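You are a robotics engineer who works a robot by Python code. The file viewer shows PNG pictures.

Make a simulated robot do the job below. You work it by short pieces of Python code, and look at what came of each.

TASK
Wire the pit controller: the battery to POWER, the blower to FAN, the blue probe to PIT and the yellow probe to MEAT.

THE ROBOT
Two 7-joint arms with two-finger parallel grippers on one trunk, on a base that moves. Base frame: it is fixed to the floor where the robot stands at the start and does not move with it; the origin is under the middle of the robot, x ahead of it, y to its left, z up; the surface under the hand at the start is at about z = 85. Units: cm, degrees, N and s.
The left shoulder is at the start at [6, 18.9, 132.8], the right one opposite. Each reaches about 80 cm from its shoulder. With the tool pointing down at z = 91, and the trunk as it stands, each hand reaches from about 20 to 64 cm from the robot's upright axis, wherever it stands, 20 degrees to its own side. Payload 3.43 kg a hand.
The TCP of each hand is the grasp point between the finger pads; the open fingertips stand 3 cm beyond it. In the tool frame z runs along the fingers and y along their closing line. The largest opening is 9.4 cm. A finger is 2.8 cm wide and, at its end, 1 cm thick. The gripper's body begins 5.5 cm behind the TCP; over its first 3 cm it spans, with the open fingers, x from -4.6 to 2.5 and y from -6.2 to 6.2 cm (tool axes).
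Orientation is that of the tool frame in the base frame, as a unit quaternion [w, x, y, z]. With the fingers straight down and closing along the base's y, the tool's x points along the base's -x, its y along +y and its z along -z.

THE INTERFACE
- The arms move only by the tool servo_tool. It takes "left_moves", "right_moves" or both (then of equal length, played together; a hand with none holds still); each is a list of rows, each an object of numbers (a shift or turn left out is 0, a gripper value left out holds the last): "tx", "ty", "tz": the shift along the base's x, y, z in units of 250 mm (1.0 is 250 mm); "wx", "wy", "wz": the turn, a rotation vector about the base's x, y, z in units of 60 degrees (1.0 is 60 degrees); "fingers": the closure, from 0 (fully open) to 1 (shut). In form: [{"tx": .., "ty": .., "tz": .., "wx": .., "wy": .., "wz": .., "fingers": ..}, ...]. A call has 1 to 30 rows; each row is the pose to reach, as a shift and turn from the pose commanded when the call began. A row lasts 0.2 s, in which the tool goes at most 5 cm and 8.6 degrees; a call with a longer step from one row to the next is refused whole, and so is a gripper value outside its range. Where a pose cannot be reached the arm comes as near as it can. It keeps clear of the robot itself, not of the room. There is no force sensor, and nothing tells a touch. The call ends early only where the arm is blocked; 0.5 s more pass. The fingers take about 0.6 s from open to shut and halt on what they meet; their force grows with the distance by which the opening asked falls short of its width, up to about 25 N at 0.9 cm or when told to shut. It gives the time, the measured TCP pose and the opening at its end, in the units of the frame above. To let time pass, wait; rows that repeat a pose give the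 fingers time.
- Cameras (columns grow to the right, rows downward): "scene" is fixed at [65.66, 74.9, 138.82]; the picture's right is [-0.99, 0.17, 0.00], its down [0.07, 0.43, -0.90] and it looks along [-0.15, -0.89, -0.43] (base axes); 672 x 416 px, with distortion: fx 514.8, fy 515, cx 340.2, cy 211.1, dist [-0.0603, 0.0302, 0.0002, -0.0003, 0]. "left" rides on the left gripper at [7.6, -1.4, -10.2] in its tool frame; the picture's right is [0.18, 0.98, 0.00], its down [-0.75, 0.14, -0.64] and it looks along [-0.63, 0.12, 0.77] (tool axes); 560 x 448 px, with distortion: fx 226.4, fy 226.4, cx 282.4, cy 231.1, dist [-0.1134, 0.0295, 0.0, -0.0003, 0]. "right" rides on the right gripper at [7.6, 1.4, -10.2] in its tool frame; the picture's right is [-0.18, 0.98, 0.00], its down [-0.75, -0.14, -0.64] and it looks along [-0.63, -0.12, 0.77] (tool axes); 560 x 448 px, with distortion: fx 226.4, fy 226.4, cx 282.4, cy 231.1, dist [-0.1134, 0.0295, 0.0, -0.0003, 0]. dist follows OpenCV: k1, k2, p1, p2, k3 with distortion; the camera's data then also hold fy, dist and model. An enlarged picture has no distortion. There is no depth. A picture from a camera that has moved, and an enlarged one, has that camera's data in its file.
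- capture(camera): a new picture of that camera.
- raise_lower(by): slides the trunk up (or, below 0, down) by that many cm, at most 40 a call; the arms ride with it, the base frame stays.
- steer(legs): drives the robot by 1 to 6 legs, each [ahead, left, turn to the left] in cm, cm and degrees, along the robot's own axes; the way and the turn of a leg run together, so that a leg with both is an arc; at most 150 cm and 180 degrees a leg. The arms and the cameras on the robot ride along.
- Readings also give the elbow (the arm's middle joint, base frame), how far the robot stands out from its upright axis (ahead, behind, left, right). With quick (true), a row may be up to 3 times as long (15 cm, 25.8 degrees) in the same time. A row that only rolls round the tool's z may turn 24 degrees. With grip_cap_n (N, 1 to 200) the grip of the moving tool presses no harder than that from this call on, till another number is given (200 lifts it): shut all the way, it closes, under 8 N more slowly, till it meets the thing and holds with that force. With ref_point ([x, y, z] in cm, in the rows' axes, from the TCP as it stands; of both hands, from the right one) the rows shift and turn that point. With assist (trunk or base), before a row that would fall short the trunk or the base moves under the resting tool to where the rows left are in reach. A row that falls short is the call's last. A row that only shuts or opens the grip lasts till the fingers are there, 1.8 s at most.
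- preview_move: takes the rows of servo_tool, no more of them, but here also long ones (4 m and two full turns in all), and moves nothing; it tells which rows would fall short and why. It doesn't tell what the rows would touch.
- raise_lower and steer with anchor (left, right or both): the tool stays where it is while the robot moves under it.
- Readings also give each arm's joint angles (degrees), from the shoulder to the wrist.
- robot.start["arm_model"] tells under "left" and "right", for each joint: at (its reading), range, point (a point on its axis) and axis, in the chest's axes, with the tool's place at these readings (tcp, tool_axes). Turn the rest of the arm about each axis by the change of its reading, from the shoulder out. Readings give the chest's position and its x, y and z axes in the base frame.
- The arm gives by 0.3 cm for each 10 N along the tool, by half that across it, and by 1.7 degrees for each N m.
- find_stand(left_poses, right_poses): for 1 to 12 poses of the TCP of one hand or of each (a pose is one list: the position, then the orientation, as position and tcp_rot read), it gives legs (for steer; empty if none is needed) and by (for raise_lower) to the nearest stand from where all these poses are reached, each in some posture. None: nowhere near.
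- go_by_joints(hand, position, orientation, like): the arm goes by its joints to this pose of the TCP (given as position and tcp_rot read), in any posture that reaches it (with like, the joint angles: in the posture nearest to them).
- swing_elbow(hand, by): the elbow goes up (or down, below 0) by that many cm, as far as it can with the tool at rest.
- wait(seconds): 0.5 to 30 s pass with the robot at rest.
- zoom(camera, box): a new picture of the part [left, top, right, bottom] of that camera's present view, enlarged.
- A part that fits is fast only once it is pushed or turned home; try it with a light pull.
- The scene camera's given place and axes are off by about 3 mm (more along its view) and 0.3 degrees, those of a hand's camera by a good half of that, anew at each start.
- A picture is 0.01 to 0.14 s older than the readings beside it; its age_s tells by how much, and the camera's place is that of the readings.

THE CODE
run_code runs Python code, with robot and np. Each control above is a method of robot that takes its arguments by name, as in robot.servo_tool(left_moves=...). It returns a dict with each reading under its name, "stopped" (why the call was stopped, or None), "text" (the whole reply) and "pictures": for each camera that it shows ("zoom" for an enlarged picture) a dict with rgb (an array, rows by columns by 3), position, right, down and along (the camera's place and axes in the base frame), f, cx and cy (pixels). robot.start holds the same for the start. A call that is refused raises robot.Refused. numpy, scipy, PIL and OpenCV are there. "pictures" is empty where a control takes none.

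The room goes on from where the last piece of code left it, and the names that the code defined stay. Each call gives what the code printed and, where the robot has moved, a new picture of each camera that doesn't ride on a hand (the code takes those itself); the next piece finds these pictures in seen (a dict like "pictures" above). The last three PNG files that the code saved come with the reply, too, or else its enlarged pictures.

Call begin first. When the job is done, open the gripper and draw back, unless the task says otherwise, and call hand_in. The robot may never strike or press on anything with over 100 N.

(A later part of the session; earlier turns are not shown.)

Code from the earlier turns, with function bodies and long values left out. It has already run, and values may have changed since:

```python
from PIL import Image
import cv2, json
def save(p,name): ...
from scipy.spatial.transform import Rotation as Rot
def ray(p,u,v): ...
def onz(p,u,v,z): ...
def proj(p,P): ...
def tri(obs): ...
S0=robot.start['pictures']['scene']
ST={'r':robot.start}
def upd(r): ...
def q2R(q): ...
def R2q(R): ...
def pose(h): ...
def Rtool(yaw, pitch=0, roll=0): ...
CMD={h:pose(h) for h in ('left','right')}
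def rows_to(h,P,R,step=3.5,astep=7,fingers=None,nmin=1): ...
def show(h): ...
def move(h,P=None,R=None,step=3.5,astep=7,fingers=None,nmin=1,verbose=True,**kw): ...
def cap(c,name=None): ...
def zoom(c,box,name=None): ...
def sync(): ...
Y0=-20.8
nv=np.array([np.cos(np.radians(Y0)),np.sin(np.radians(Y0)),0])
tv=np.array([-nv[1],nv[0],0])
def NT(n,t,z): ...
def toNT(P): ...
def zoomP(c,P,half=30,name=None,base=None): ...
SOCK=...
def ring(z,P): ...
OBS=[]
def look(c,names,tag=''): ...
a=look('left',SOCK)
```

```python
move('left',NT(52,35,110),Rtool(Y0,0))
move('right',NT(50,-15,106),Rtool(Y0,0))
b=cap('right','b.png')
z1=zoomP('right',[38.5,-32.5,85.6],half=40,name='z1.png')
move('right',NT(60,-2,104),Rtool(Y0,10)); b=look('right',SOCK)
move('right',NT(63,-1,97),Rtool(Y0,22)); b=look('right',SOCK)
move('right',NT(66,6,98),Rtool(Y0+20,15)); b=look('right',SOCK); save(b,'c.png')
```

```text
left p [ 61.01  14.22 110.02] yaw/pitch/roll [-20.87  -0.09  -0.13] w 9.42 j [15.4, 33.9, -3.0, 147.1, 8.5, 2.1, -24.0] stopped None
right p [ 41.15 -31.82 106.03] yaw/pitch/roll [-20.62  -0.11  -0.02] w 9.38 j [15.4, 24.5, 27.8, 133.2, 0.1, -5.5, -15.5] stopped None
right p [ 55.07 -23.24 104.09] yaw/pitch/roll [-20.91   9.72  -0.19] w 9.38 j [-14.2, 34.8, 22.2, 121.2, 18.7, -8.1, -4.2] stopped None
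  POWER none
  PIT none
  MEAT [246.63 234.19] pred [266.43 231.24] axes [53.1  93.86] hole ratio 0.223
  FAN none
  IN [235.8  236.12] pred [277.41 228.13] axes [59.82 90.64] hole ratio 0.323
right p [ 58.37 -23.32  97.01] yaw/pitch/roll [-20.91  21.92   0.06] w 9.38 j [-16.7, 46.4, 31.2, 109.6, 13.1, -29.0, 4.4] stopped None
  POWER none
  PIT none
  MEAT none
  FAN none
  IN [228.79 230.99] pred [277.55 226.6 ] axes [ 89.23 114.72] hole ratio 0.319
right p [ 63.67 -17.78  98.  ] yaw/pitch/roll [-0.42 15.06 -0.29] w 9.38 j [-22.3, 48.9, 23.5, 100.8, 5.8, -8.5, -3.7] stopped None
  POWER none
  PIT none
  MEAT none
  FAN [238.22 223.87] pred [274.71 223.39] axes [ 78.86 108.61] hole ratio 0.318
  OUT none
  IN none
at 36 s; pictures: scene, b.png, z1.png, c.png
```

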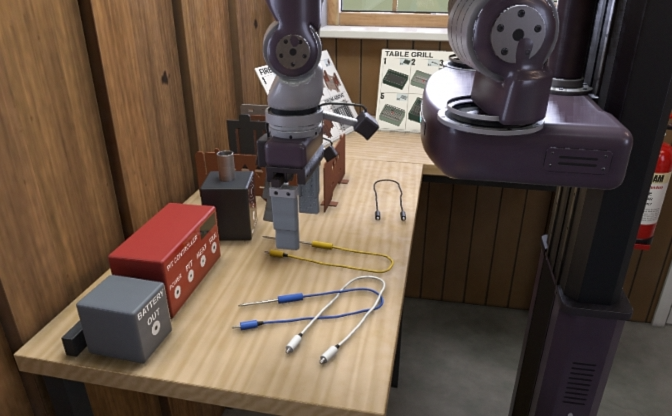

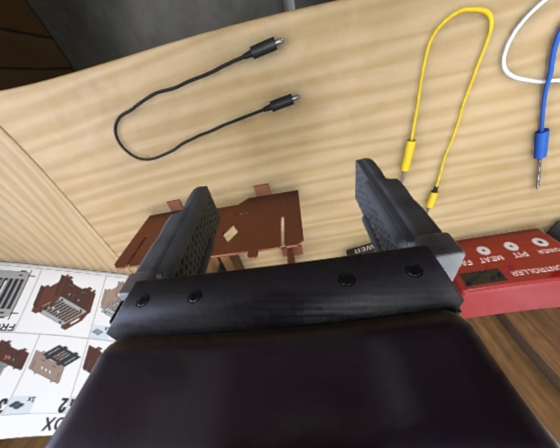

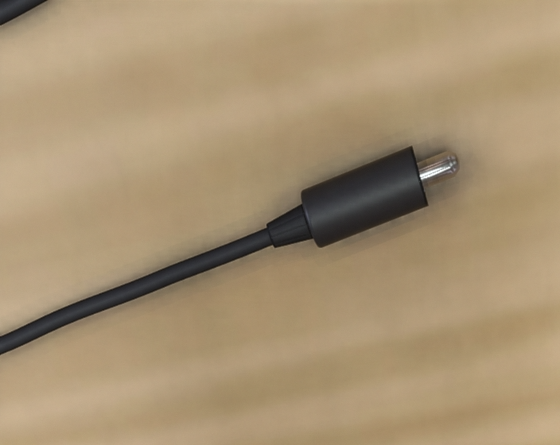

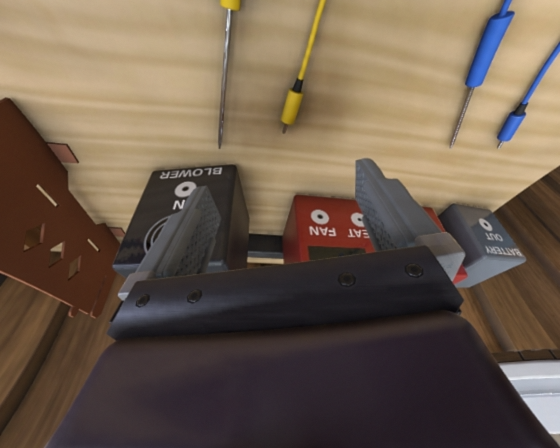

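```python
from scipy.optimize import least_squares
move('right',NT(62,4,104),Rtool(Y0+10,10)); b=look('right',SOCK)
move('right',NT(64,12,99),Rtool(Y0+5,18)); b=look('right',SOCK)
move('right',NT(66,0,103),Rtool(Y0+10,5)); b=look('right',SOCK)
CAL={c:np.zeros(6) for c in ('left','right','scene')}
def corr(p,c,x=None):
    x=CAL[c] if x is None else x
    M=np.array([p['right'],p['down'],p['along']],float).T
    U,_,Vt=np.linalg.svd(M); M=U@Vt
    q=dict(p); q['position']=np.array(p['position'])+M@x[:3]
    M2=M@Rot.from_rotvec(x[3:],degrees=True).as_matrix()
    q['right'],q['down'],q['along']=M2.T
    return q
NAMES=list(SOCK); GRP={'POWER':0,'PIT':0,'MEAT':0,'FAN':0,'OUT':1,'IN':2}
def bundle(OBS):
    N=len(OBS)
    def res(x,full=False):
        C=x[:18].reshape(6,3); rad=x[18:24]; yaw=x[24:27]; cal={'left':x[27:33],'right':x[33:39],'scene':x[39:45]}
        out=[];info=[]
        for o in OBS:
            i=NAMES.index(o['n']); p=corr(o['z'],o['cam'],cal[o['cam']])
            y=np.radians(yaw[GRP[o['n']]]); tt=np.array([-np.sin(y),np.cos(y),0])
            an=np.linspace(0,2*np.pi,24,endpoint=False)
            P=C[i]+rad[i]*(np.outer(np.cos(an),tt)+np.outer(np.sin(an),[0,0,1]))-p['position']
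            zc=P@p['along']; uv=np.stack([p['cx']+p['f']*(P@p['right'])/zc,p['cy']+p['f']*(P@p['down'])/zc],1)
            # conic fit
            m=uv.mean(0); d=(uv-m)/50
            A=np.stack([d[:,0]**2,d[:,0]*d[:,1],d[:,1]**2,d[:,0],d[:,1]],1); k=np.linalg.lstsq(A,np.ones(24),rcond=None)[0]
            Q=np.array([[k[0],k[1]/2],[k[1]/2,k[2]]]); c=-0.5*np.linalg.solve(Q,k[3:]); s=1+c@Q@c
            w,V=np.linalg.eigh(Q/s); Sm=V@np.diag(50/np.sqrt(w))@V.T; c=c*50+m
            (cx,cy),(a1,a2),ang=o['rg']['e']; t=np.radians(ang); V2=np.array([[np.cos(t),-np.sin(t)],[np.sin(t),np.cos(t)]])
            So=V2@np.diag([a1/2+0.5,a2/2+0.5])@V2.T
            sc=zc.mean()/p['f']
            e=(c-[cx,cy])*sc; D=(Sm-So)
            out+=list(e/0.04)+[D[0,0]/0.5,D[0,1]/0.35,D[1,1]/0.5]; info.append((o['n'],o['cam'],e,D.ravel()))
        for c in cal: out+=list(cal[c]/(np.array([.18,.18,.25,.18,.18,.18]) if c!='scene' else np.array([.3,.3,.6,.3,.3,.3])))
        if full: return info
        return np.array(out)
    x0=np.concatenate([np.array([SOCK[n] for n in NAMES]).ravel(),np.ones(6),[Y0]*3,np.zeros(18)])
    s=least_squares(res,x0,loss='soft_l1',f_scale=1.5)
    return s,res(s.x,True)
s,info=bundle(OBS)
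cov=np.linalg.inv(s.jac.T@s.jac); sd=np.sqrt(np.diag(cov))
for i,n in enumerate(NAMES): print(n,s.x[3*i:3*i+3],toNT(s.x[3*i:3*i+3]),sd[3*i:3*i+3],'r',s.x[18+i].round(3))
print('yaw',s.x[24:27],sd[24:27]); print(s.x[27:45].reshape(3,6)); print(sd[27:45].reshape(3,6))
for i in info: print(*i)
```

```text
right p [ 59.31 -18.3  104.07] yaw/pitch/roll [-10.85  10.23   0.28] w 9.38 j [-22.4, 43.3, 9.9, 120.1, 30.0, -3.9, -17.4] stopped None
  POWER [258.77 224.33] pred [268.44 227.51] axes [46.63 89.11] hole ratio 0.319
  PIT none
  MEAT none
  FAN [244.42 223.77] pred [274.09 225.42] axes [59.51 89.27] hole ratio 0.318
  OUT none
  IN [236.12 225.76] pred [285.47 226.61] axes [56.94 95.08] hole ratio 0.323
right p [ 63.88 -11.59  99.02] yaw/pitch/roll [-15.79  17.94  -0.3 ] w 9.38 j [-35.2, 56.5, 7.1, 110.0, 45.5, -12.9, -15.6] stopped None
  POWER none
  PIT none
  MEAT [252.49 225.84] pred [273.84 226.77] axes [ 80.73 105.74] hole ratio 0.225
  FAN [248.85 225.62] pred [277.66 225.25] axes [ 82.5  104.33] hole ratio 0.319
  OUT none
  IN [244.74 232.86] pred [290.63 229.71] axes [ 60.31 107.26] hole ratio 0.326
!! clock: 41.5
left_position: [61.04, 14.22, 109.98]
left_tcp_rot: [-0.002, 0.181, 0.983, 0.0]
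left_width: 9.42
left_joint angles: [15.2, 34.0, -3.4, 147.4, 3.2, 2.2, -18.6]
left_elbow: [56.35, 14.81, 157.4]
right_position: [61.53, -22.46, 102.56]
right_tcp_rot: [0.059, 0.1, 0.993, -0.014]
right_width: 9.38
right_joint angles: [-15.9, 59.0, -12.5, 122.9, 156.1, -4.1, -149.5]
right_elbow: [50.62, -20.98, 149.22]
right hand out of reach, approached as far as the arm can: row 4 (row 4: joint 5 at its end (1 is at the shoulder); short by 1.1 cm and 2.0 degrees)
right joints allow a turn about the tool's z of: [330.0, -10.0]
trunk travel left (down, up): [-89.7, 9.3]
robot x, y, heading: [23.97, 1.29, -20.7]
stands out: [47.2, 25.4, 31.5, 26.9]
chest position: [24.67, 1.04, 132.38]
chest axes: [[0.9358, -0.3526, -0.0018], [0.3526, 0.9358, -0.0007], [0.002, 0.0, 1.0]]
right p [ 61.53 -22.46 102.56] yaw/pitch/roll [-11.45   6.89  -0.92] w 9.38 j [-15.9, 59.0, -12.5, 122.9, 156.1, -4.1, -149.5] stopped None
  POWER none
  PIT none
  MEAT none
  FAN none
  IN [234.79 230.83] pred [281.75 228.8 ] axes [ 58.64 105.61] hole ratio 0.321
POWER [80.95 -0.51 88.9 ] [75.85 28.27 88.9 ] [0.04 0.05 0.1 ] r 1.104
PIT [79.25 -5.35 88.93] [75.98 23.14 88.93] [0.05 0.05 0.11] r 1.104
MEAT [ 77.46 -10.2   88.96] [76.03 17.97 88.96] [0.05 0.05 0.1 ] r 1.103
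FAN [ 75.67 -15.05  88.97] [76.09 12.8  88.97] [0.05 0.05 0.1 ] r 1.1
OUT [83.11  8.84 88.87] [74.55 37.78 88.87] [0.06 0.05 0.11] r 1.104
IN [ 67.83 -28.12  89.  ] [73.39 -2.2  89.  ] [0.06 0.06 0.1 ] r 1.1
yaw [-19.88 -22.84  -8.87] [0.18 0.31 0.28]
[[-0.23  0.1  -0.17 -0.25 -0.03 -0.23]
 [ 0.06 -0.07  0.53 -0.11  0.18 -0.07]
 [ 0.12  0.38 -0.04  0.06 -0.24 -0.23]]
[[0.06 0.09 0.07 0.11 0.09 0.09]
 [0.08 0.1  0.09 0.14 0.12 0.09]
 [0.25 0.29 0.32 0.16 0.14 0.22]]
POWER left [ 0.02 -0.08] [0.04 0.06 0.06 0.  ]
PIT left [ 0.03 -0.05] [0.02 0.   0.   0.01]
MEAT left [ 0.02 -0.06] [-0.03  0.03  0.03  0.11]
POWER scene [0.02 0.  ] [-0.16 -0.14 -0.14 -0.21]
PIT scene [-0.05  0.01] [-0.11 -0.13 -0.13 -0.1 ]
MEAT scene [-0.01 -0.02] [-0.31 -0.06 -0.06 -0.13]
FAN scene [ 0.01 -0.02] [-0.25  0.04  0.04  0.07]
OUT scene [0.01 0.02] [-0.23 -0.06 -0.06 -0.08]
POWER left [0.01 0.06] [ 0.11 -0.01 -0.01  0.25]
MEAT left [0.01 0.08] [ 0.07 -0.04 -0.04  0.2 ]
OUT left [0.05 0.07] [ 0.15 -0.   -0.    0.44]
PIT left [-0.07 -0.1 ] [-0.01  0.03  0.03 -0.23]
OUT left [-0.1  -0.16] [-0.09  0.04  0.04 -0.19]
MEAT left [-0.02  0.  ] [-0.1   0.02  0.02  0.14]
FAN left [-0.03 -0.02] [-0.21  0.03  0.03 -0.01]
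OUT left [-0.03 -0.01] [-0.13 -0.06 -0.06 -0.  ]
IN left [ 0.01 -0.04] [-0.01  0.11  0.11 -0.04]
POWER left [-0.   -0.01] [-0.02  0.12  0.12  0.06]
PIT left [-0.01  0.04] [0.09 0.13 0.13 0.12]
FAN left [-0.02  0.02] [0.06 0.08 0.08 0.14]
POWER left [-0.03  0.01] [-0.09 -0.03 -0.03 -0.01]
PIT left [0.02 0.03] [-0.07 -0.03 -0.03  0.03]
MEAT left [-0.    0.01] [-0.05 -0.06 -0.06 -0.06]
OUT left [-0.    0.01] [-0.06  0.01  0.01  0.09]
IN left [-0.03 -0.03] [-0.58 -0.14 -0.14 -0.78]
POWER left [0.03 0.03] [-0.05 -0.02 -0.02 -0.04]
FAN left [0.03 0.04] [-0.   -0.03 -0.03  0.12]
OUT left [0.05 0.03] [-0.11 -0.03 -0.03  0.08]
MEAT right [ 0.02 -0.01] [-0.09 -0.01 -0.01 -0.02]
IN right [ 0.03 -0.  ] [ 0.07  0.06  0.06 -0.06]
IN right [-0.03 -0.02] [0.18 0.03 0.03 0.19]
FAN right [ 0.01 -0.09] [0.12 0.05 0.05 0.13]
POWER right [-0.02  0.01] [-0.14  0.05  0.05 -0.07]
FAN right [0.05 0.06] [-0.24  0.04  0.04  0.05]
IN right [0.09 0.1 ] [-0.11  0.08  0.08  0.03]
MEAT right [-0.03 -0.03] [-0.09 -0.02 -0.02  0.11]
FAN right [-0.03 -0.04] [-0.11 -0.03 -0.03  0.  ]
IN right [ 0.   -0.02] [0.14 0.02 0.02 0.1 ]
IN right [-0.05  0.08] [0.09 0.12 0.12 0.06]
at 41 s; pictures: scene, 145_zoom.png, 146_zoom.png, 147_zoom.png
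```

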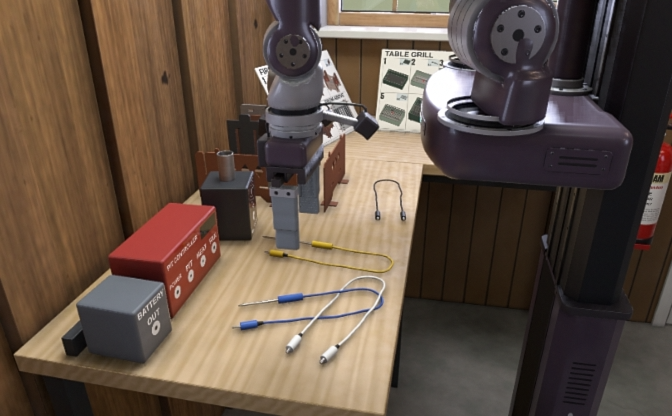

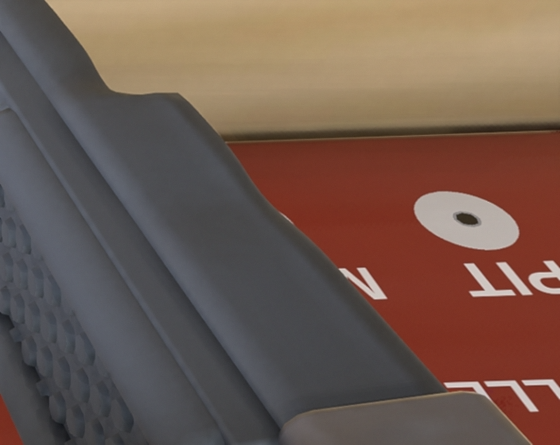

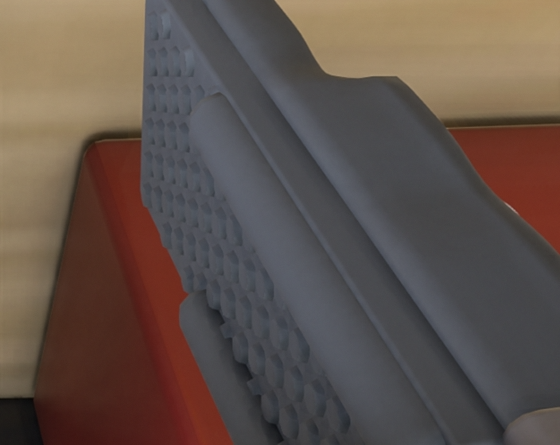

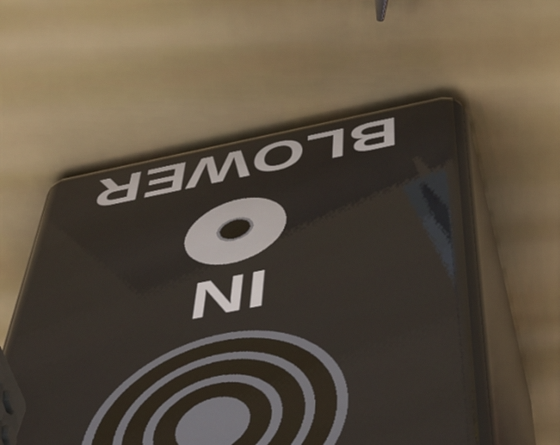

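```python
for i,n in enumerate(NAMES): SOCK[n]=s.x[3*i:3*i+3].copy()
YAW={n:s.x[24+GRP[n]] for n in NAMES}; 
for n in ('POWER','PIT','MEAT','FAN'): YAW[n]=-19.9
CAL['left'],CAL['right'],CAL['scene']=s.x[27:45].reshape(3,6)
def goj(h,P,R,like):
    r=upd(robot.go_by_joints(hand=h,position=[float(v) for v in P],orientation=[float(v) for v in R2q(R)],like=like)); 
    CMD[h]=pose(h); show(h); return r
move('right',CMD['right'][0]+[0,0,8])
goj('right',NT(56,-12,118),Rtool(Y0,0),[10,6,18,125,0,30,-10])
move('left',NT(56,24,112),Rtool(Y0,0))
a=cap('left','a.png')
z=zoomP('scene',CMD['left'][0],half=50,name='z1.png')
```

```text
!! clock: 42.9
left_position: [61.02, 14.21, 109.98]
left_tcp_rot: [-0.002, 0.181, 0.983, 0.0]
left_width: 9.42
left_joint angles: [15.2, 34.0, -3.4, 147.4, 3.2, 2.2, -18.5]
left_elbow: [56.35, 14.81, 157.4]
right_position: [61.5, -22.28, 105.23]
right_tcp_rot: [0.059, 0.1, 0.993, -0.015]
right_width: 9.38
right_joint angles: [-16.1, 54.4, -12.8, 125.0, 164.7, -6.9, -157.9]
right_elbow: [49.09, -20.69, 151.25]
right hand out of reach, approached as far as the arm can: row 2 (row 2: joint 5 at its end (1 is at the shoulder); short by 2.7 cm and 0.0 degrees)
right joints allow a turn about the tool's z of: [330.0, -10.0]
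trunk travel left (down, up): [-89.6, 9.4]
robot x, y, heading: [23.97, 1.29, -20.7]
stands out: [47.0, 25.4, 31.5, 26.9]
chest position: [24.65, 1.04, 132.38]
chest axes: [[0.9358, -0.3526, -0.0017], [0.3526, 0.9358, -0.0006], [0.0018, -0.0001, 1.0]]
right p [ 61.5  -22.28 105.23] yaw/pitch/roll [-11.44   6.9   -1.04] w 9.38 j [-16.1, 54.4, -12.8, 125.0, 164.7, -6.9, -157.9] stopped None
right p [ 47.97 -31.14 117.97] yaw/pitch/roll [-20.73   0.11   0.02] w 9.38 j [6.1, 27.6, -21.8, 147.9, 0.0, 26.2, -5.9] stopped None
left p [ 60.61   2.45 112.2 ] yaw/pitch/roll [-20.73  -0.11  -0.02] w 9.42 j [-9.6, 30.1, -5.4, 140.9, 0.7, 14.5, 8.8] stopped None
at 50 s; pictures: scene, a.png, z1.png
```

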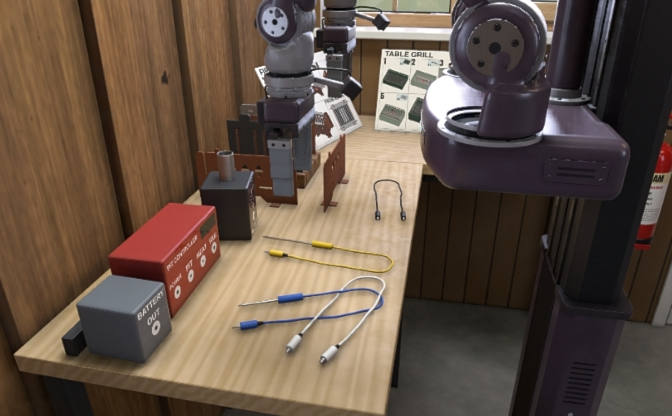

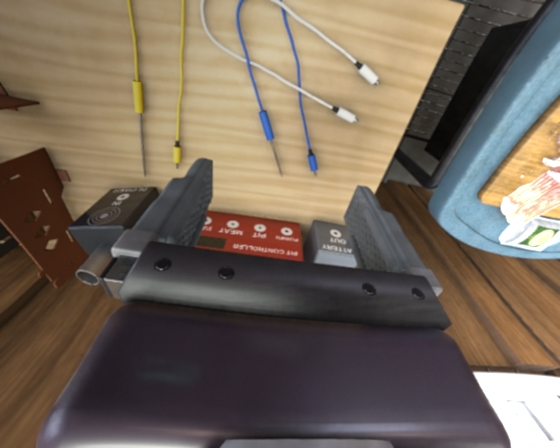

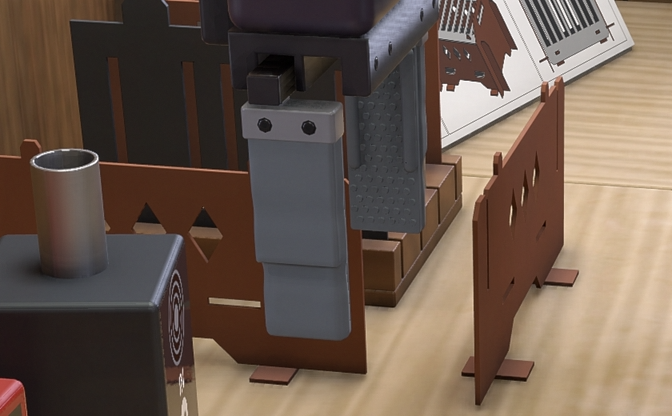

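```python
def ortho(p,c,n0,n1,t0,t1,z=85.6,res=15,name=None,grid=5):
    p=corr(p,c)
    W=int((t1-t0)*res);H=int((n1-n0)*res)
    tt,nn=np.meshgrid(t1-(np.arange(W)+.5)/res,n1-(np.arange(H)+.5)/res)
    P=nn[...,None]*nv+tt[...,None]*tv+np.array([0,0,z])-p['position']
    zc=P@p['along']; x=P@p['right']/zc; y=P@p['down']/zc
    if p.get('dist') is not None:
        k1,k2,p1,p2,k3=p['dist']; r2=x*x+y*y; k=1+k1*r2+k2*r2*r2
        x,y=x*k+2*p1*x*y+p2*(r2+2*x*x), y*k+p1*(r2+2*y*y)+2*p2*x*y
    im=cv2.remap(p['rgb'],(p['cx']+p['f']*x).astype(np.float32),(p['cy']+p.get('fy',p['f'])*y).astype(np.float32),cv2.INTER_CUBIC)
    if grid:
        ov=im.copy()
        for n in np.arange(np.ceil(n0/grid)*grid,n1,grid):
            v=int((n1-n)*res); cv2.line(ov,(0,v),(W,v),(0,120,0),1); cv2.putText(im,'%g'%n,(2,v-2),0,0.4,(0,90,0),1)
        for t in np.arange(np.ceil(t0/grid)*grid,t1,grid):
            u=int((t1-t)*res); cv2.line(ov,(u,0),(u,H),(0,120,0),1); cv2.putText(im,'%g'%t,(u+2,12),0,0.4,(0,90,0),1)
        im=cv2.addWeighted(im,0.7,ov,0.3,0)
    if name: Image.fromarray(im).save(name)
    return im
move('left',NT(64,24,114),Rtool(Y0,0))
a=cap('left','a.png')
move('left',NT(58,20,116),Rtool(Y0,-8))
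a=cap('left')
ortho(a,'left',36,80,-8,44,name='o1.png')
b=cap('right'); ortho(b,'right',36,80,-46,10,name='o2.png')
```

```text
left p [ 68.23  -0.35 113.91] yaw/pitch/roll [-20.73  -0.23  -0.04] w 9.42 j [-7.5, 36.6, -9.4, 124.3, 0.4, 28.7, 7.1] stopped None
left p [ 61.25  -1.93 115.82] yaw/pitch/roll [-20.68  -8.28   0.01] w 9.42 j [-15.0, 31.0, -8.8, 129.0, 3.5, 36.9, 12.0] stopped None
at 52 s; pictures: scene, a.png, o1.png, o2.png
```

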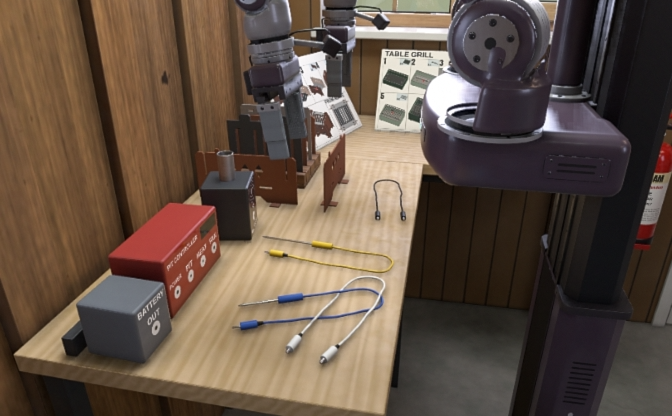

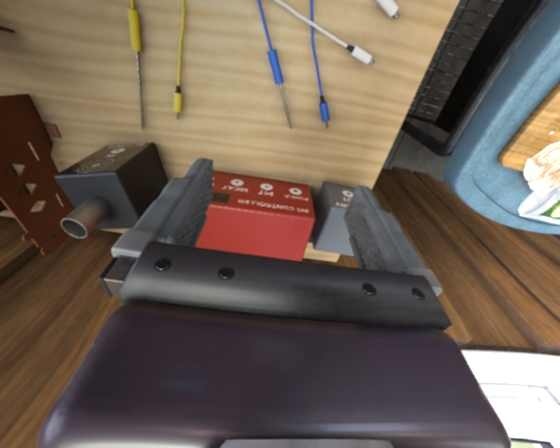

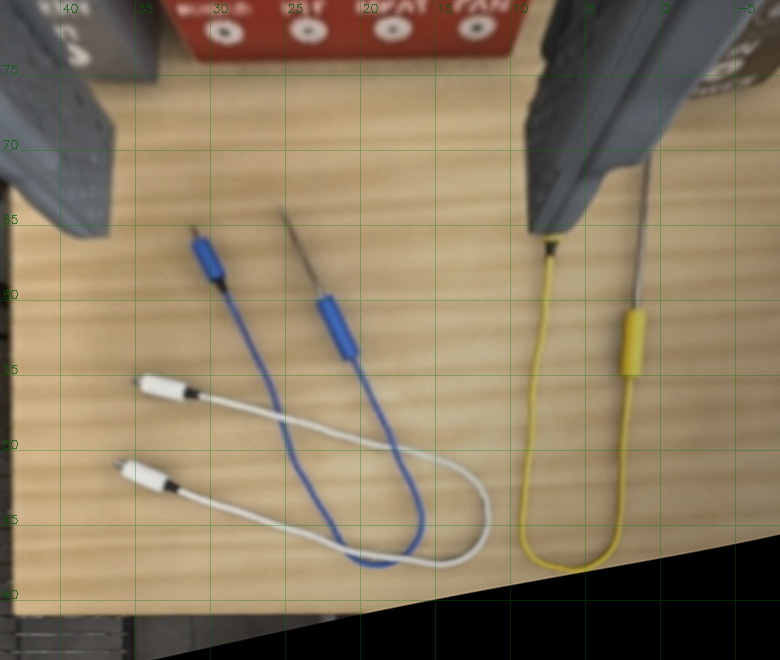

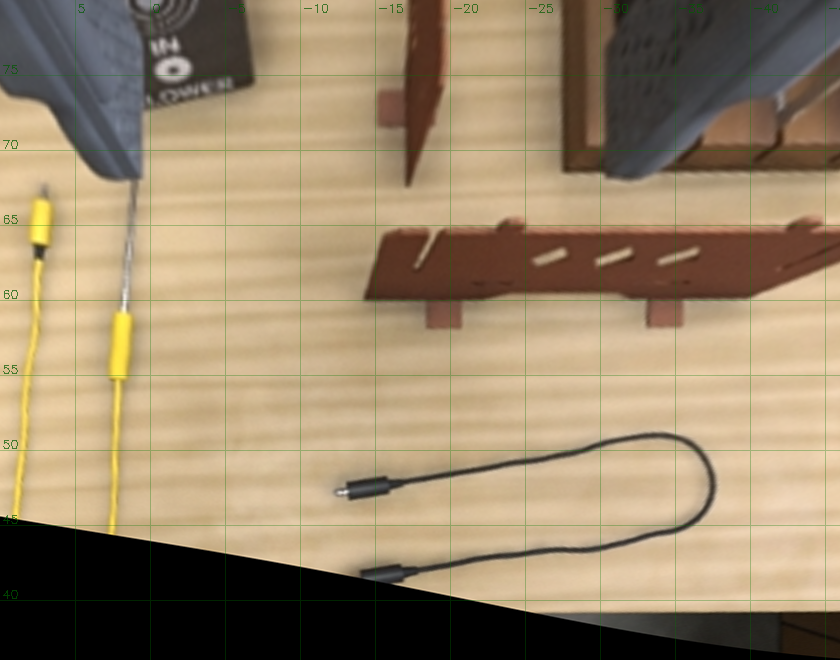

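```python
def fw(w): return float(np.clip(1-w/9.42,0,1))
def grip(h,w,n=4,**kw):
    r=upd(robot.servo_tool(**{h+'_moves':[{'fingers':fw(w)}]*n},**kw)); print('width',r[h+'_width']); return r
def hd(yaw,pitch=0):
    y,p=np.radians([yaw,pitch]); return np.array([np.cos(y)*np.cos(p),np.sin(y)*np.cos(p),np.sin(p)])
Pb=NT(62.7,30.1,85.55)
move('left',NT(62.4,30,102),Rtool(Y0+26,0),fingers=fw(4))
v1=zoomP('left',Pb,half=38,name='z1.png')
move('left',NT(62.4,30,93),Rtool(Y0+26,0))
v2=zoomP('left',Pb,half=45,name='z2.png')
v3=zoomP('scene',Pb,half=34,name='z3.png')
```

```text
left p [ 68.76   5.88 101.96] yaw/pitch/roll [ 5.04 -0.46  0.02] w 4.03 j [2.4, 50.1, 0.8, 121.1, 2.0, 8.2, 21.3] stopped None
left p [68.92  5.87 92.96] yaw/pitch/roll [ 5.04 -0.22  0.12] w 4.03 j [2.3, 63.7, 6.4, 109.5, 5.9, 0.5, 17.4] stopped None
at 55 s; pictures: scene, z1.png, z2.png, z3.png
```

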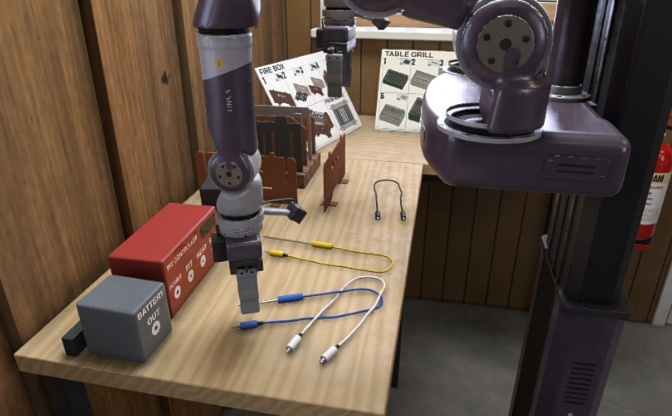

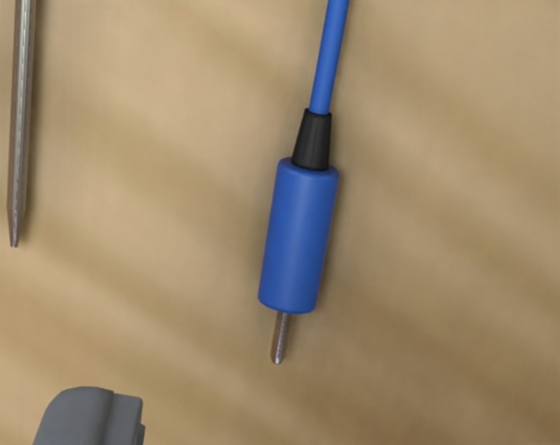

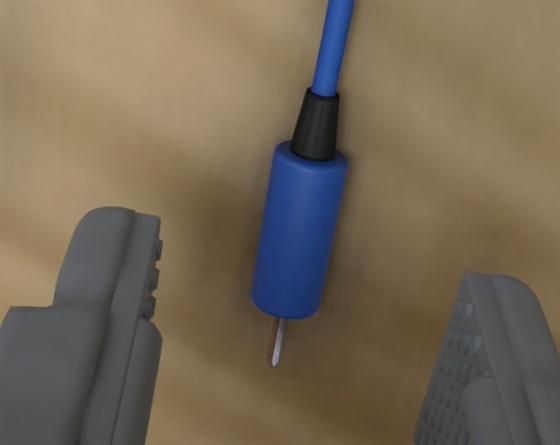

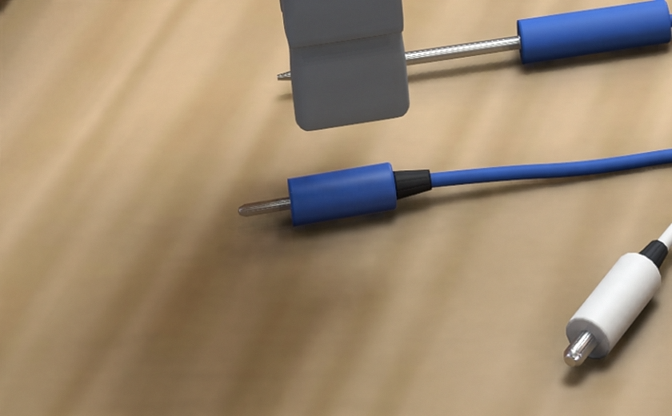

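```python
from scipy.ndimage import map_coordinates, gaussian_filter
def projN(p,P):
    q=np.atleast_2d(P)-p['position']; zc=q@p['along']
    return np.stack([p['cx']+p['f']*(q@p['right'])/zc,p['cy']+p['f']*(q@p['down'])/zc],1)
def sil(p,x,parts):
    # x: F(3),yaw,pitch,R,L,r,l ; gives 3D silhouette points and 3D outward offsets
    F=x[:3];a=hd(x[3],x[4]);R,L,r,l=x[5:9]
    c=p['position']-F; ca=c@a; cp=c-ca*a; D=np.linalg.norm(cp); e1=cp/D; e2=np.cross(a,e1)
    P=[];N=[]
    def side(rad,ss,sgns):
        co=rad/D; si=np.sqrt(1-co*co)
        for sg in sgns:
            n=e1*co+e2*si*sg
            for s_ in ss: P.append(F+a*s_+n*rad); N.append(n)
    if 'side' in parts: side(R,np.linspace(-L+0.25,-0.25,8),(1,-1))
    if 'side+' in parts: side(R,np.linspace(-L+0.25,-0.25,8),(1,))
    if 'side-' in parts: side(R,np.linspace(-L+0.25,-0.25,8),(-1,))
    hid=max(0,-ca/D)*(R)
    if 'pin' in parts: side(r,np.linspace(min(hid+0.08,l-r-0.1),l-r,5),(1,-1))
    if 'tip' in parts:
        C=F+a*(l-r); v=p['position']-C; v/=np.linalg.norm(v); f=a-(a@v)*v; f/=np.linalg.norm(f); g=np.cross(v,f)
        for t in np.radians([-50,-25,0,25,50]):
            n=f*np.cos(t)+g*np.sin(t); P.append(C+n*r); N.append(n)
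    for key,s0,sg in (('front',0,1),('rear',-L,-1)):
        if key in parts:
            vis=(ca-s0)*sg>0
            for t in np.radians([-55,-45,-35,35,45,55] if (vis or key=='front') else [-50,-30,-10,10,30,50]):
                n=(-e1 if vis else e1)*np.cos(t)+e2*np.sin(t)
                if vis and key=='rear': continue
                Q=F+a*s0+n*(R-0.015)-a*sg*0.015; tang=np.cross(a,n); nn=np.cross(tang,Q-p['position']); nn/=np.linalg.norm(nn)
                if nn@a*sg<0: nn=-nn
                P.append(Q); N.append(nn)
    return np.array(P),np.array(N)
def edges(p,x,parts,rng):
    P,N=sil(p,x,parts); uv=projN(p,P); n=projN(p,P+N*0.01)-uv; sc=np.linalg.norm(n,axis=1)/0.01; n/=np.linalg.norm(n,axis=1)[:,None]
    if 'lab' not in p:
        lab=cv2.cvtColor(p['rgb'],cv2.COLOR_RGB2LAB).astype(float); lab[...,0]*=0.5
        p['lab']=gaussian_filter(lab,(1,1,0))
    T=[];W=[]
    for q,m,s_ in zip(uv,n,sc):
        ss=np.arange(-rng*s_,rng*s_,0.25); pr=0
        for o in (-1.5,0,1.5):
            pts=q+np.outer(ss,m)+o*np.array([-m[1],m[0]])
            pr=pr+np.stack([map_coordinates(p['lab'][...,k],[pts[:,1],pts[:,0]],order=1,mode='nearest') for k in range(3)],1)
        g=np.linalg.norm(np.gradient(pr,axis=0),axis=1)*np.exp(-0.5*(ss/(rng*s_))**2); i=g.argmax()
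        T.append(q+m*ss[i]); W.append(1.0 if g[i]>1.0 else 0.0)
    return np.array(T),n,sc,np.array(W)
def fitplug(views,x0,free,rngs=(0.3,0.15,0.08,0.05),shift=(),name='fit.png',prior=None):
    # views: list of (pic, cam, parts); shift: indices of views that may slide in the picture
    ps=[corr(p,c) for p,c,_ in views]; x=np.array(x0,float); free=list(free); sh=np.zeros((len(shift),2))
    def cams(shv):
        out=list(ps)
        for k,i in enumerate(shift):
            q=dict(ps[i]); q['position']=ps[i]['position']+q['right']*shv[k,0]+q['down']*shv[k,1]; out[i]=q
        return out
    for p in ps: edges(p,x,['side'],0.1)
    for rng in rngs:
        E=[edges(p,x,v[2],rng) for p,v in zip(cams(sh),views)]
        def res(y):
            xx=x.copy(); xx[free]=y[:len(free)]; shv=y[len(free):].reshape(-1,2); out=[]
            for p,v,(T,n,sc,W) in zip(cams(shv),views,E):
                P,_=sil(p,xx,v[2]); out.append(((projN(p,P)-T)*n).sum(1)/sc*W)
            out.append(shv.ravel()*0.05)
            if prior is not None: out.append(prior(xx))
            return np.concatenate(out)
        s=least_squares(res,np.concatenate([x[free],sh.ravel()]),loss='cauchy',f_scale=rng/4,x_scale='jac')
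        x[free]=s.x[:len(free)]; sh=s.x[len(free):].reshape(-1,2)
    tiles=[]
    for p,v in zip(cams(sh),views):
        im=p['rgb'].copy(); P,_=sil(p,x,v[2])
        for u in projN(p,P): cv2.circle(im,(int(round(u[0]*8)),int(round(u[1]*8))),10,(255,0,0),-1,cv2.LINE_AA,3)
        c=projN(p,x[:3]-hd(x[3],x[4])*0.8)[0].astype(int); im=cv2.copyMakeBorder(im,300,300,300,300,cv2.BORDER_CONSTANT)
        c=np.clip(c,-100,700); tiles.append(im[c[1]+300-190:c[1]+300+190,c[0]+300-190:c[0]+300+190])
    if name: Image.fromarray(np.hstack(tiles)).save(name)
    print('fit F',x[:3],'NT',toNT(x[:3]),'yaw,pitch',x[3:5],'R,L,r,l',x[5:].round(3).tolist(),'med res %.3f'%np.median(np.abs(s.fun)),'shift',sh.ravel())
    return x
ALL=['side','pin','tip','front','rear']
X,e=tri([(corr(v1,'left'),277,362),(corr(v2,'left'),273,365),(corr(v3,'scene'),240,210)]); print(X,e,toNT(X))
x0=np.concatenate([X-hd(5)*1.2,[5,0,0.58,2.6,0.14,1.25]])
xb=fitplug([(v1,'left',ALL),(v2,'left',ALL),(v3,'scene',ALL)],x0,range(9),shift=(0,2))
```

```text
[72.09  6.29 85.7 ] [0.08 0.07 0.12] [65.16 31.48 85.7 ]
Traceback (most recent call last):
  File "code16", line 81, in <module>
    xb=fitplug([(v1,'left',ALL),(v2,'left',ALL),(v3,'scene',ALL)],x0,range(9),shift=(0,2))
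  File "code16", line 67, in fitplug
    s=least_squares(res,np.concatenate([x[free],sh.ravel()]),loss='cauchy',f_scale=rng/4,x_scale='jac')
  File "code16", line 63, in res
    P,_=sil(p,xx,v[2]); out.append(((projN(p,P)-T)*n).sum(1)/sc*W)
                                     ~~~~~~~~~~^~
ValueError: operands could not be broadcast together with shapes (43,2) (37,2)
at 55 s; pictures: none, as the robot has not moved
```

```python
_sil0=sil
def sil(p,x,parts):
    F=x[:3];a=hd(x[3],x[4]);R,L,r,l=x[5:9]
    P,N=_sil0(p,x,[q for q in parts if q not in('front','rear')]) if set(parts)-{'front','rear'} else (np.zeros((0,3)),np.zeros((0,3)))
    P=list(P);N=list(N)
    c=p['position']-F; ca=c@a; cp=c-ca*a; D=np.linalg.norm(cp); e1=cp/D; e2=np.cross(a,e1)
    for key,s0,sg in (('front',0,1),('rear',-L,-1)):
        if key in parts:
            vis=(ca-s0)*sg>0
            for t in np.radians([-68,-60,-52,52,60,68] if vis else ([-55,-45,-35,35,45,55] if key=='front' else [-68,-60,-52,52,60,68])):
                n=(-e1 if vis else e1)*np.cos(t)+e2*np.sin(t)
                Q=F+a*s0+n*(R-0.015)-a*sg*0.015; tang=np.cross(a,n); nn=np.cross(tang,Q-p['position']); nn/=np.linalg.norm(nn)
                if nn@n<0: nn=-nn
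                P.append(Q); N.append(nn)
    return np.array(P),np.array(N)
xb=fitplug([(v1,'left',ALL),(v2,'left',ALL),(v3,'scene',ALL)],x0,range(9),shift=(0,2))
```

```text
fit F [70.99  6.11 85.36] NT [64.2  30.93 85.36] yaw,pitch [5.39 1.31] R,L,r,l [0.642, 2.794, -0.0, 1.321] med res 0.006 shift [-0.05 -0.01 -0.28  0.27]
at 55 s; pictures: fit.png
```

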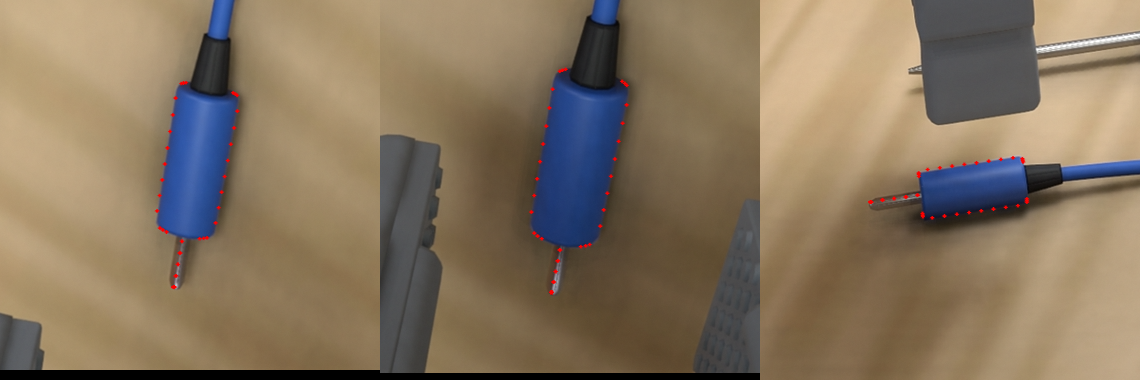

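```python
BODY=['side','front','rear']
x0=xb.copy(); x0[7]=0.16; x0[8]=1.35
xb=fitplug([(v1,'left',BODY),(v2,'left',BODY),(v3,'scene',BODY)],x0,range(7))
move('left',CMD['left'][0]+[0,0,6])
r=upd(robot.raise_lower(by=-8)); sync(); show('left'); show('right')
G=xb[:3]-hd(xb[3])*1.75
move('left',[G[0],G[1],90.5],Rtool(xb[3],0),fingers=fw(3.2))
move('left',[G[0],G[1],88.5],step=1)
v2=zoomP('left',xb[:3],half=50,name='z2.png')
v3=zoomP('scene',xb[:3],half=34,name='z3.png')
```

```text
fit F [70.88  6.11 85.57] NT [64.09 30.88 85.57] yaw,pitch [ 6.11 -0.26] R,L,r,l [0.634, 2.774, 0.16, 1.35] med res 0.004 shift []
left p [68.99  5.88 99.12] yaw/pitch/roll [ 5.04 -0.12 -0.11] w 4.03 j [2.5, 53.4, 5.0, 116.6, 2.3, 5.1, 20.9] stopped None
left p [68.92  5.9  91.04] yaw/pitch/roll [ 5.04 -0.23 -0.1 ] w 4.03 j [2.3, 55.5, 1.1, 118.7, 2.2, 4.9, 21.1] stopped None
right p [ 47.89 -31.17 110.14] yaw/pitch/roll [-20.73   0.11   0.02] w 9.38 j [6.2, 26.1, -20.3, 147.1, 0.0, 27.0, -6.0] stopped None
left p [69.18  5.86 90.34] yaw/pitch/roll [ 6.19  0.1  -0.23] w 3.23 j [2.4, 56.5, 1.2, 117.9, 1.6, 4.2, 23.0] stopped None
left p [69.24  5.9  88.39] yaw/pitch/roll [ 6.19  0.11 -0.12] w 3.23 j [2.4, 59.7, 2.2, 115.5, 2.2, 2.4, 22.3] stopped None
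at 59 s; pictures: scene, fit.png, z2.png, z3.png
```

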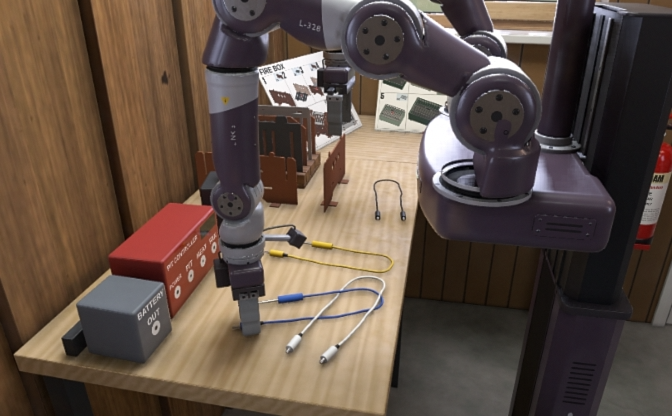

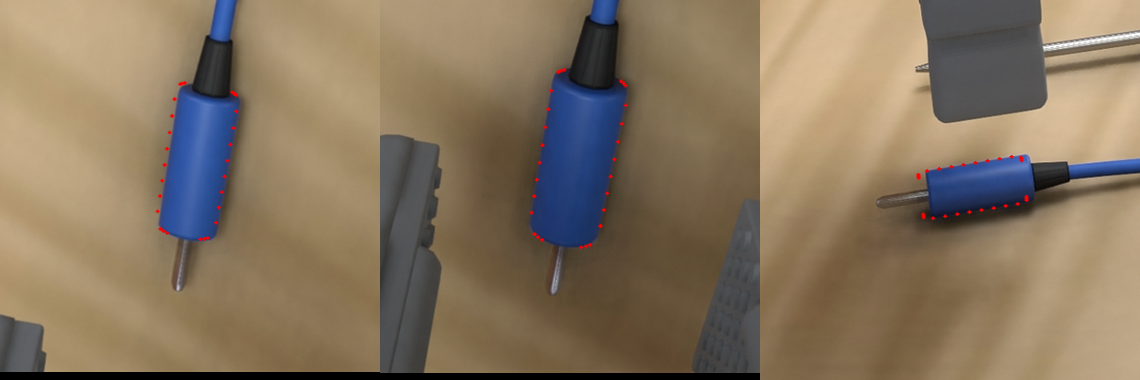

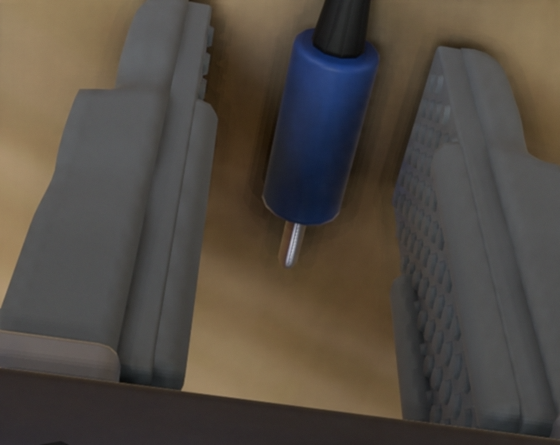

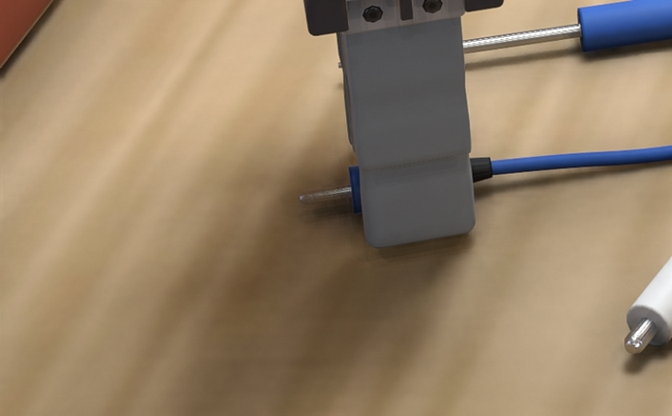

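```python
move('left',[G[0],G[1],88.15],step=1)
grip('left',0,n=5)
show('left')
move('left',CMD['left'][0]+[0,0,3.3],step=1.5)
v2=zoomP('left',xb[:3]+[0,0,3.3],half=50,name='z2.png')
v3=zoomP('scene',xb[:3]+[0,0,3.3],half=34,name='z3.png')
```

```text
left p [69.09  5.77 88.04] yaw/pitch/roll [ 6.19  0.1  -0.23] w 3.23 j [2.4, 60.1, 2.3, 115.2, 2.5, 2.1, 22.1] stopped None
width 1.16
left p [69.07  5.92 88.15] yaw/pitch/roll [ 6.19  0.11 -0.12] w 1.16 j [2.5, 60.1, 2.3, 115.2, 2.4, 2.2, 22.0] stopped None
left p [69.15  5.91 91.37] yaw/pitch/roll [ 6.19  0.11 -0.12] w 1.16 j [2.6, 54.6, 1.5, 118.4, 1.0, 5.2, 23.4] stopped None
at 62 s; pictures: scene, z2.png, z3.png
```

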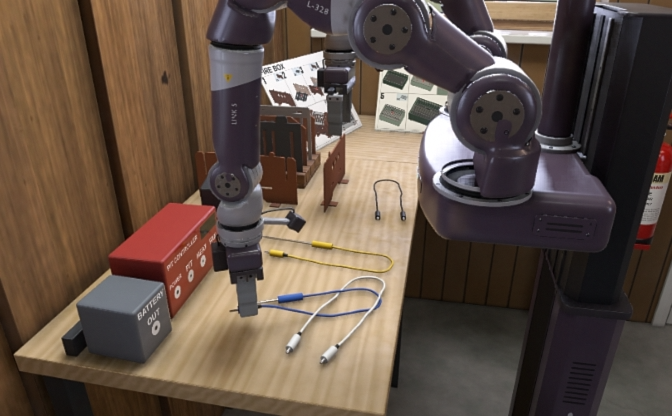

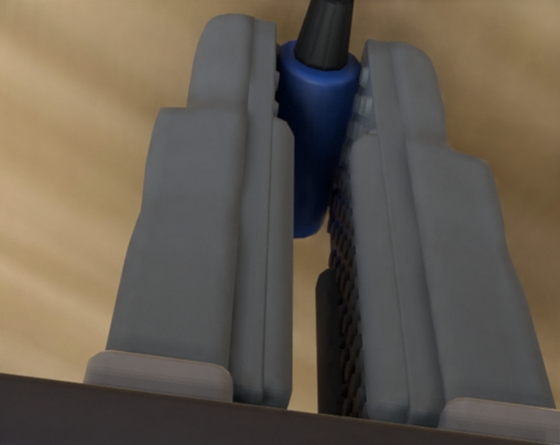

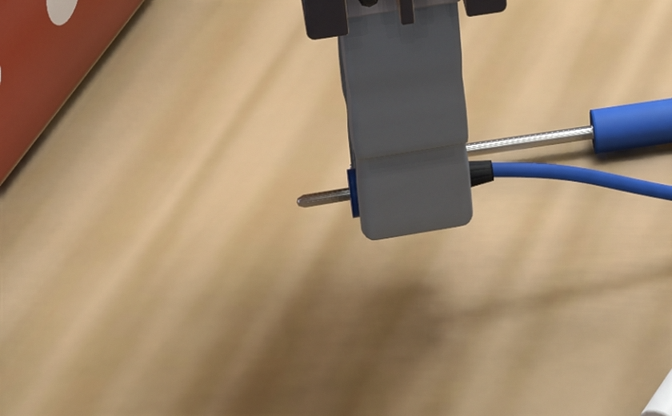

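```python
move('left',NT(68.6,22.8,91.4),Rtool(Y0,0),step=1.5,astep=4)
move('left',NT(68.6,22.8,88.2),step=1)
grip('left',2.6)
move('left',NT(68.6,22.8,97),step=2)
Py=NT(66.7,7.2,85.55)
move('left',NT(65,7.2,96),Rtool(Y0-3,0),fingers=fw(4))
v2=zoomP('left',Py,half=45,name='z2.png')
v3=zoomP('scene',Py,half=34)
print(ST['r']['text'])
x0=np.concatenate([Py,[Y0-3,0,0.634,2.774,0.16,1.35]])
xy=fitplug([(v2,'left',BODY),(v3,'scene',BODY)],x0,[0,1,3],shift=(1,),rngs=(0.5,0.3,0.15,0.08,0.05))
```

```text
left p [72.31 -3.09 91.37] yaw/pitch/roll [-20.73   0.4   -0.28] w 1.16 j [-8.1, 60.3, -2.4, 104.8, 0.6, 16.9, 7.5] stopped None
left p [72.2  -3.15 88.53] yaw/pitch/roll [-20.62   0.29  -0.3 ] w 1.16 j [-8.2, 64.7, -1.3, 101.4, 1.3, 14.7, 6.8] stopped None
width 2.56
left p [72.29 -3.03 97.04] yaw/pitch/roll [-20.73   0.2    0.15] w 2.56 j [-8.3, 51.8, -3.0, 108.0, -0.4, 22.9, 8.6] stopped None
left p [ 63.39 -16.25  95.93] yaw/pitch/roll [-23.77   0.29   0.29] w 3.96 j [-30.5, 54.5, -2.1, 102.5, -0.9, 25.0, 28.2] stopped None
clock: 69.8
left_position: [63.39, -16.25, 95.93]
left_tcp_rot: [0.003, 0.206, 0.979, 0.002]
left_width: 3.96
left_joint angles: [-30.5, 54.5, -2.1, 102.5, -0.9, 25.0, 28.2]
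left_elbow: [53.82, -4.71, 139.75]
right_position: [48.02, -31.13, 109.98]
right_tcp_rot: [0.0, 0.18, 0.984, 0.0]
right_width: 9.38
right_joint angles: [6.0, 26.1, -20.3, 147.1, 0.0, 27.0, -5.9]
right_elbow: [33.9, -24.01, 153.09]
left joints allow a turn about the tool's z of: [200.0, -140.0]
trunk travel left (down, up): [-80.6, 18.4]
robot x, y, heading: [23.97, 1.29, -20.7]
stands out: [48.0, 25.4, 27.8, 28.0]
chest position: [24.51, 0.89, 123.38]
chest axes: [[0.9358, -0.3526, -0.0016], [0.3526, 0.9358, 0.0005], [0.0014, -0.001, 1.0]]
fit F [ 64.74 -17.03  85.55] NT [66.56  7.07 85.55] yaw,pitch [-25.59   0.  ] R,L,r,l [0.634, 2.774, 0.16, 1.35] med res 0.005 shift [0.08 0.07]
at 70 s; pictures: scene, z2.png, fit.png
```

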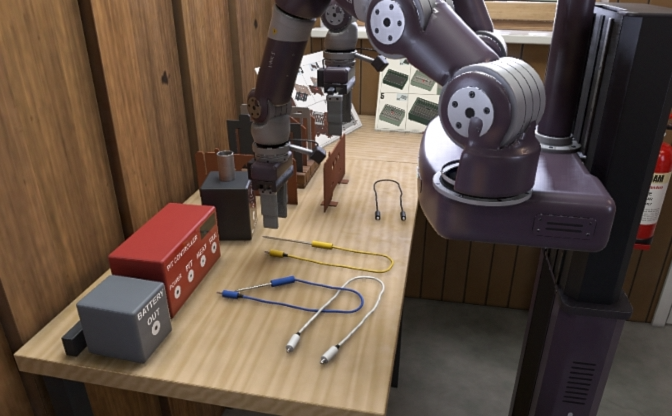

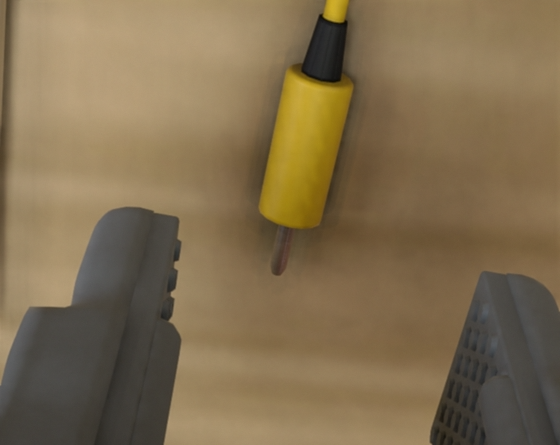

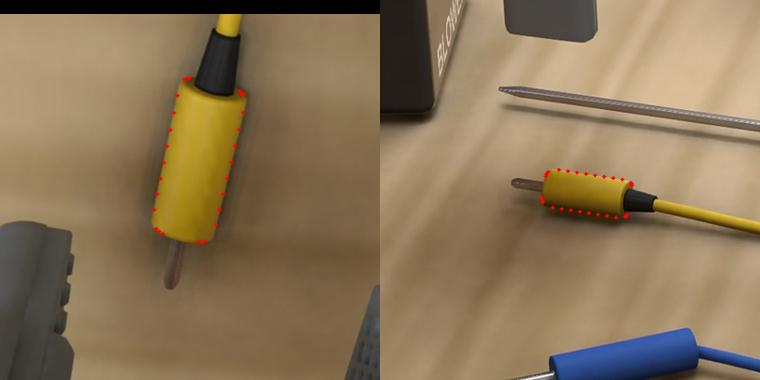

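```python
z=zoom('scene',[200,250,400,374],'z1.png')
move('left',NT(60,18,108),Rtool(Y0,0),fingers=0)
a=cap('left')
ortho(a,'left',40,80,-8,44,name='o1.png')
zoomP('left',NT(66,22,85.5),half=45,name='z2.png')
```

```text
left p [ 62.35  -4.5  107.91] yaw/pitch/roll [-20.87   0.38  -0.16] w 9.38 j [-18.7, 26.9, -1.7, 126.0, 0.0, 28.6, 18.4] stopped None
at 71 s; pictures: scene, z1.png, o1.png, z2.png
```

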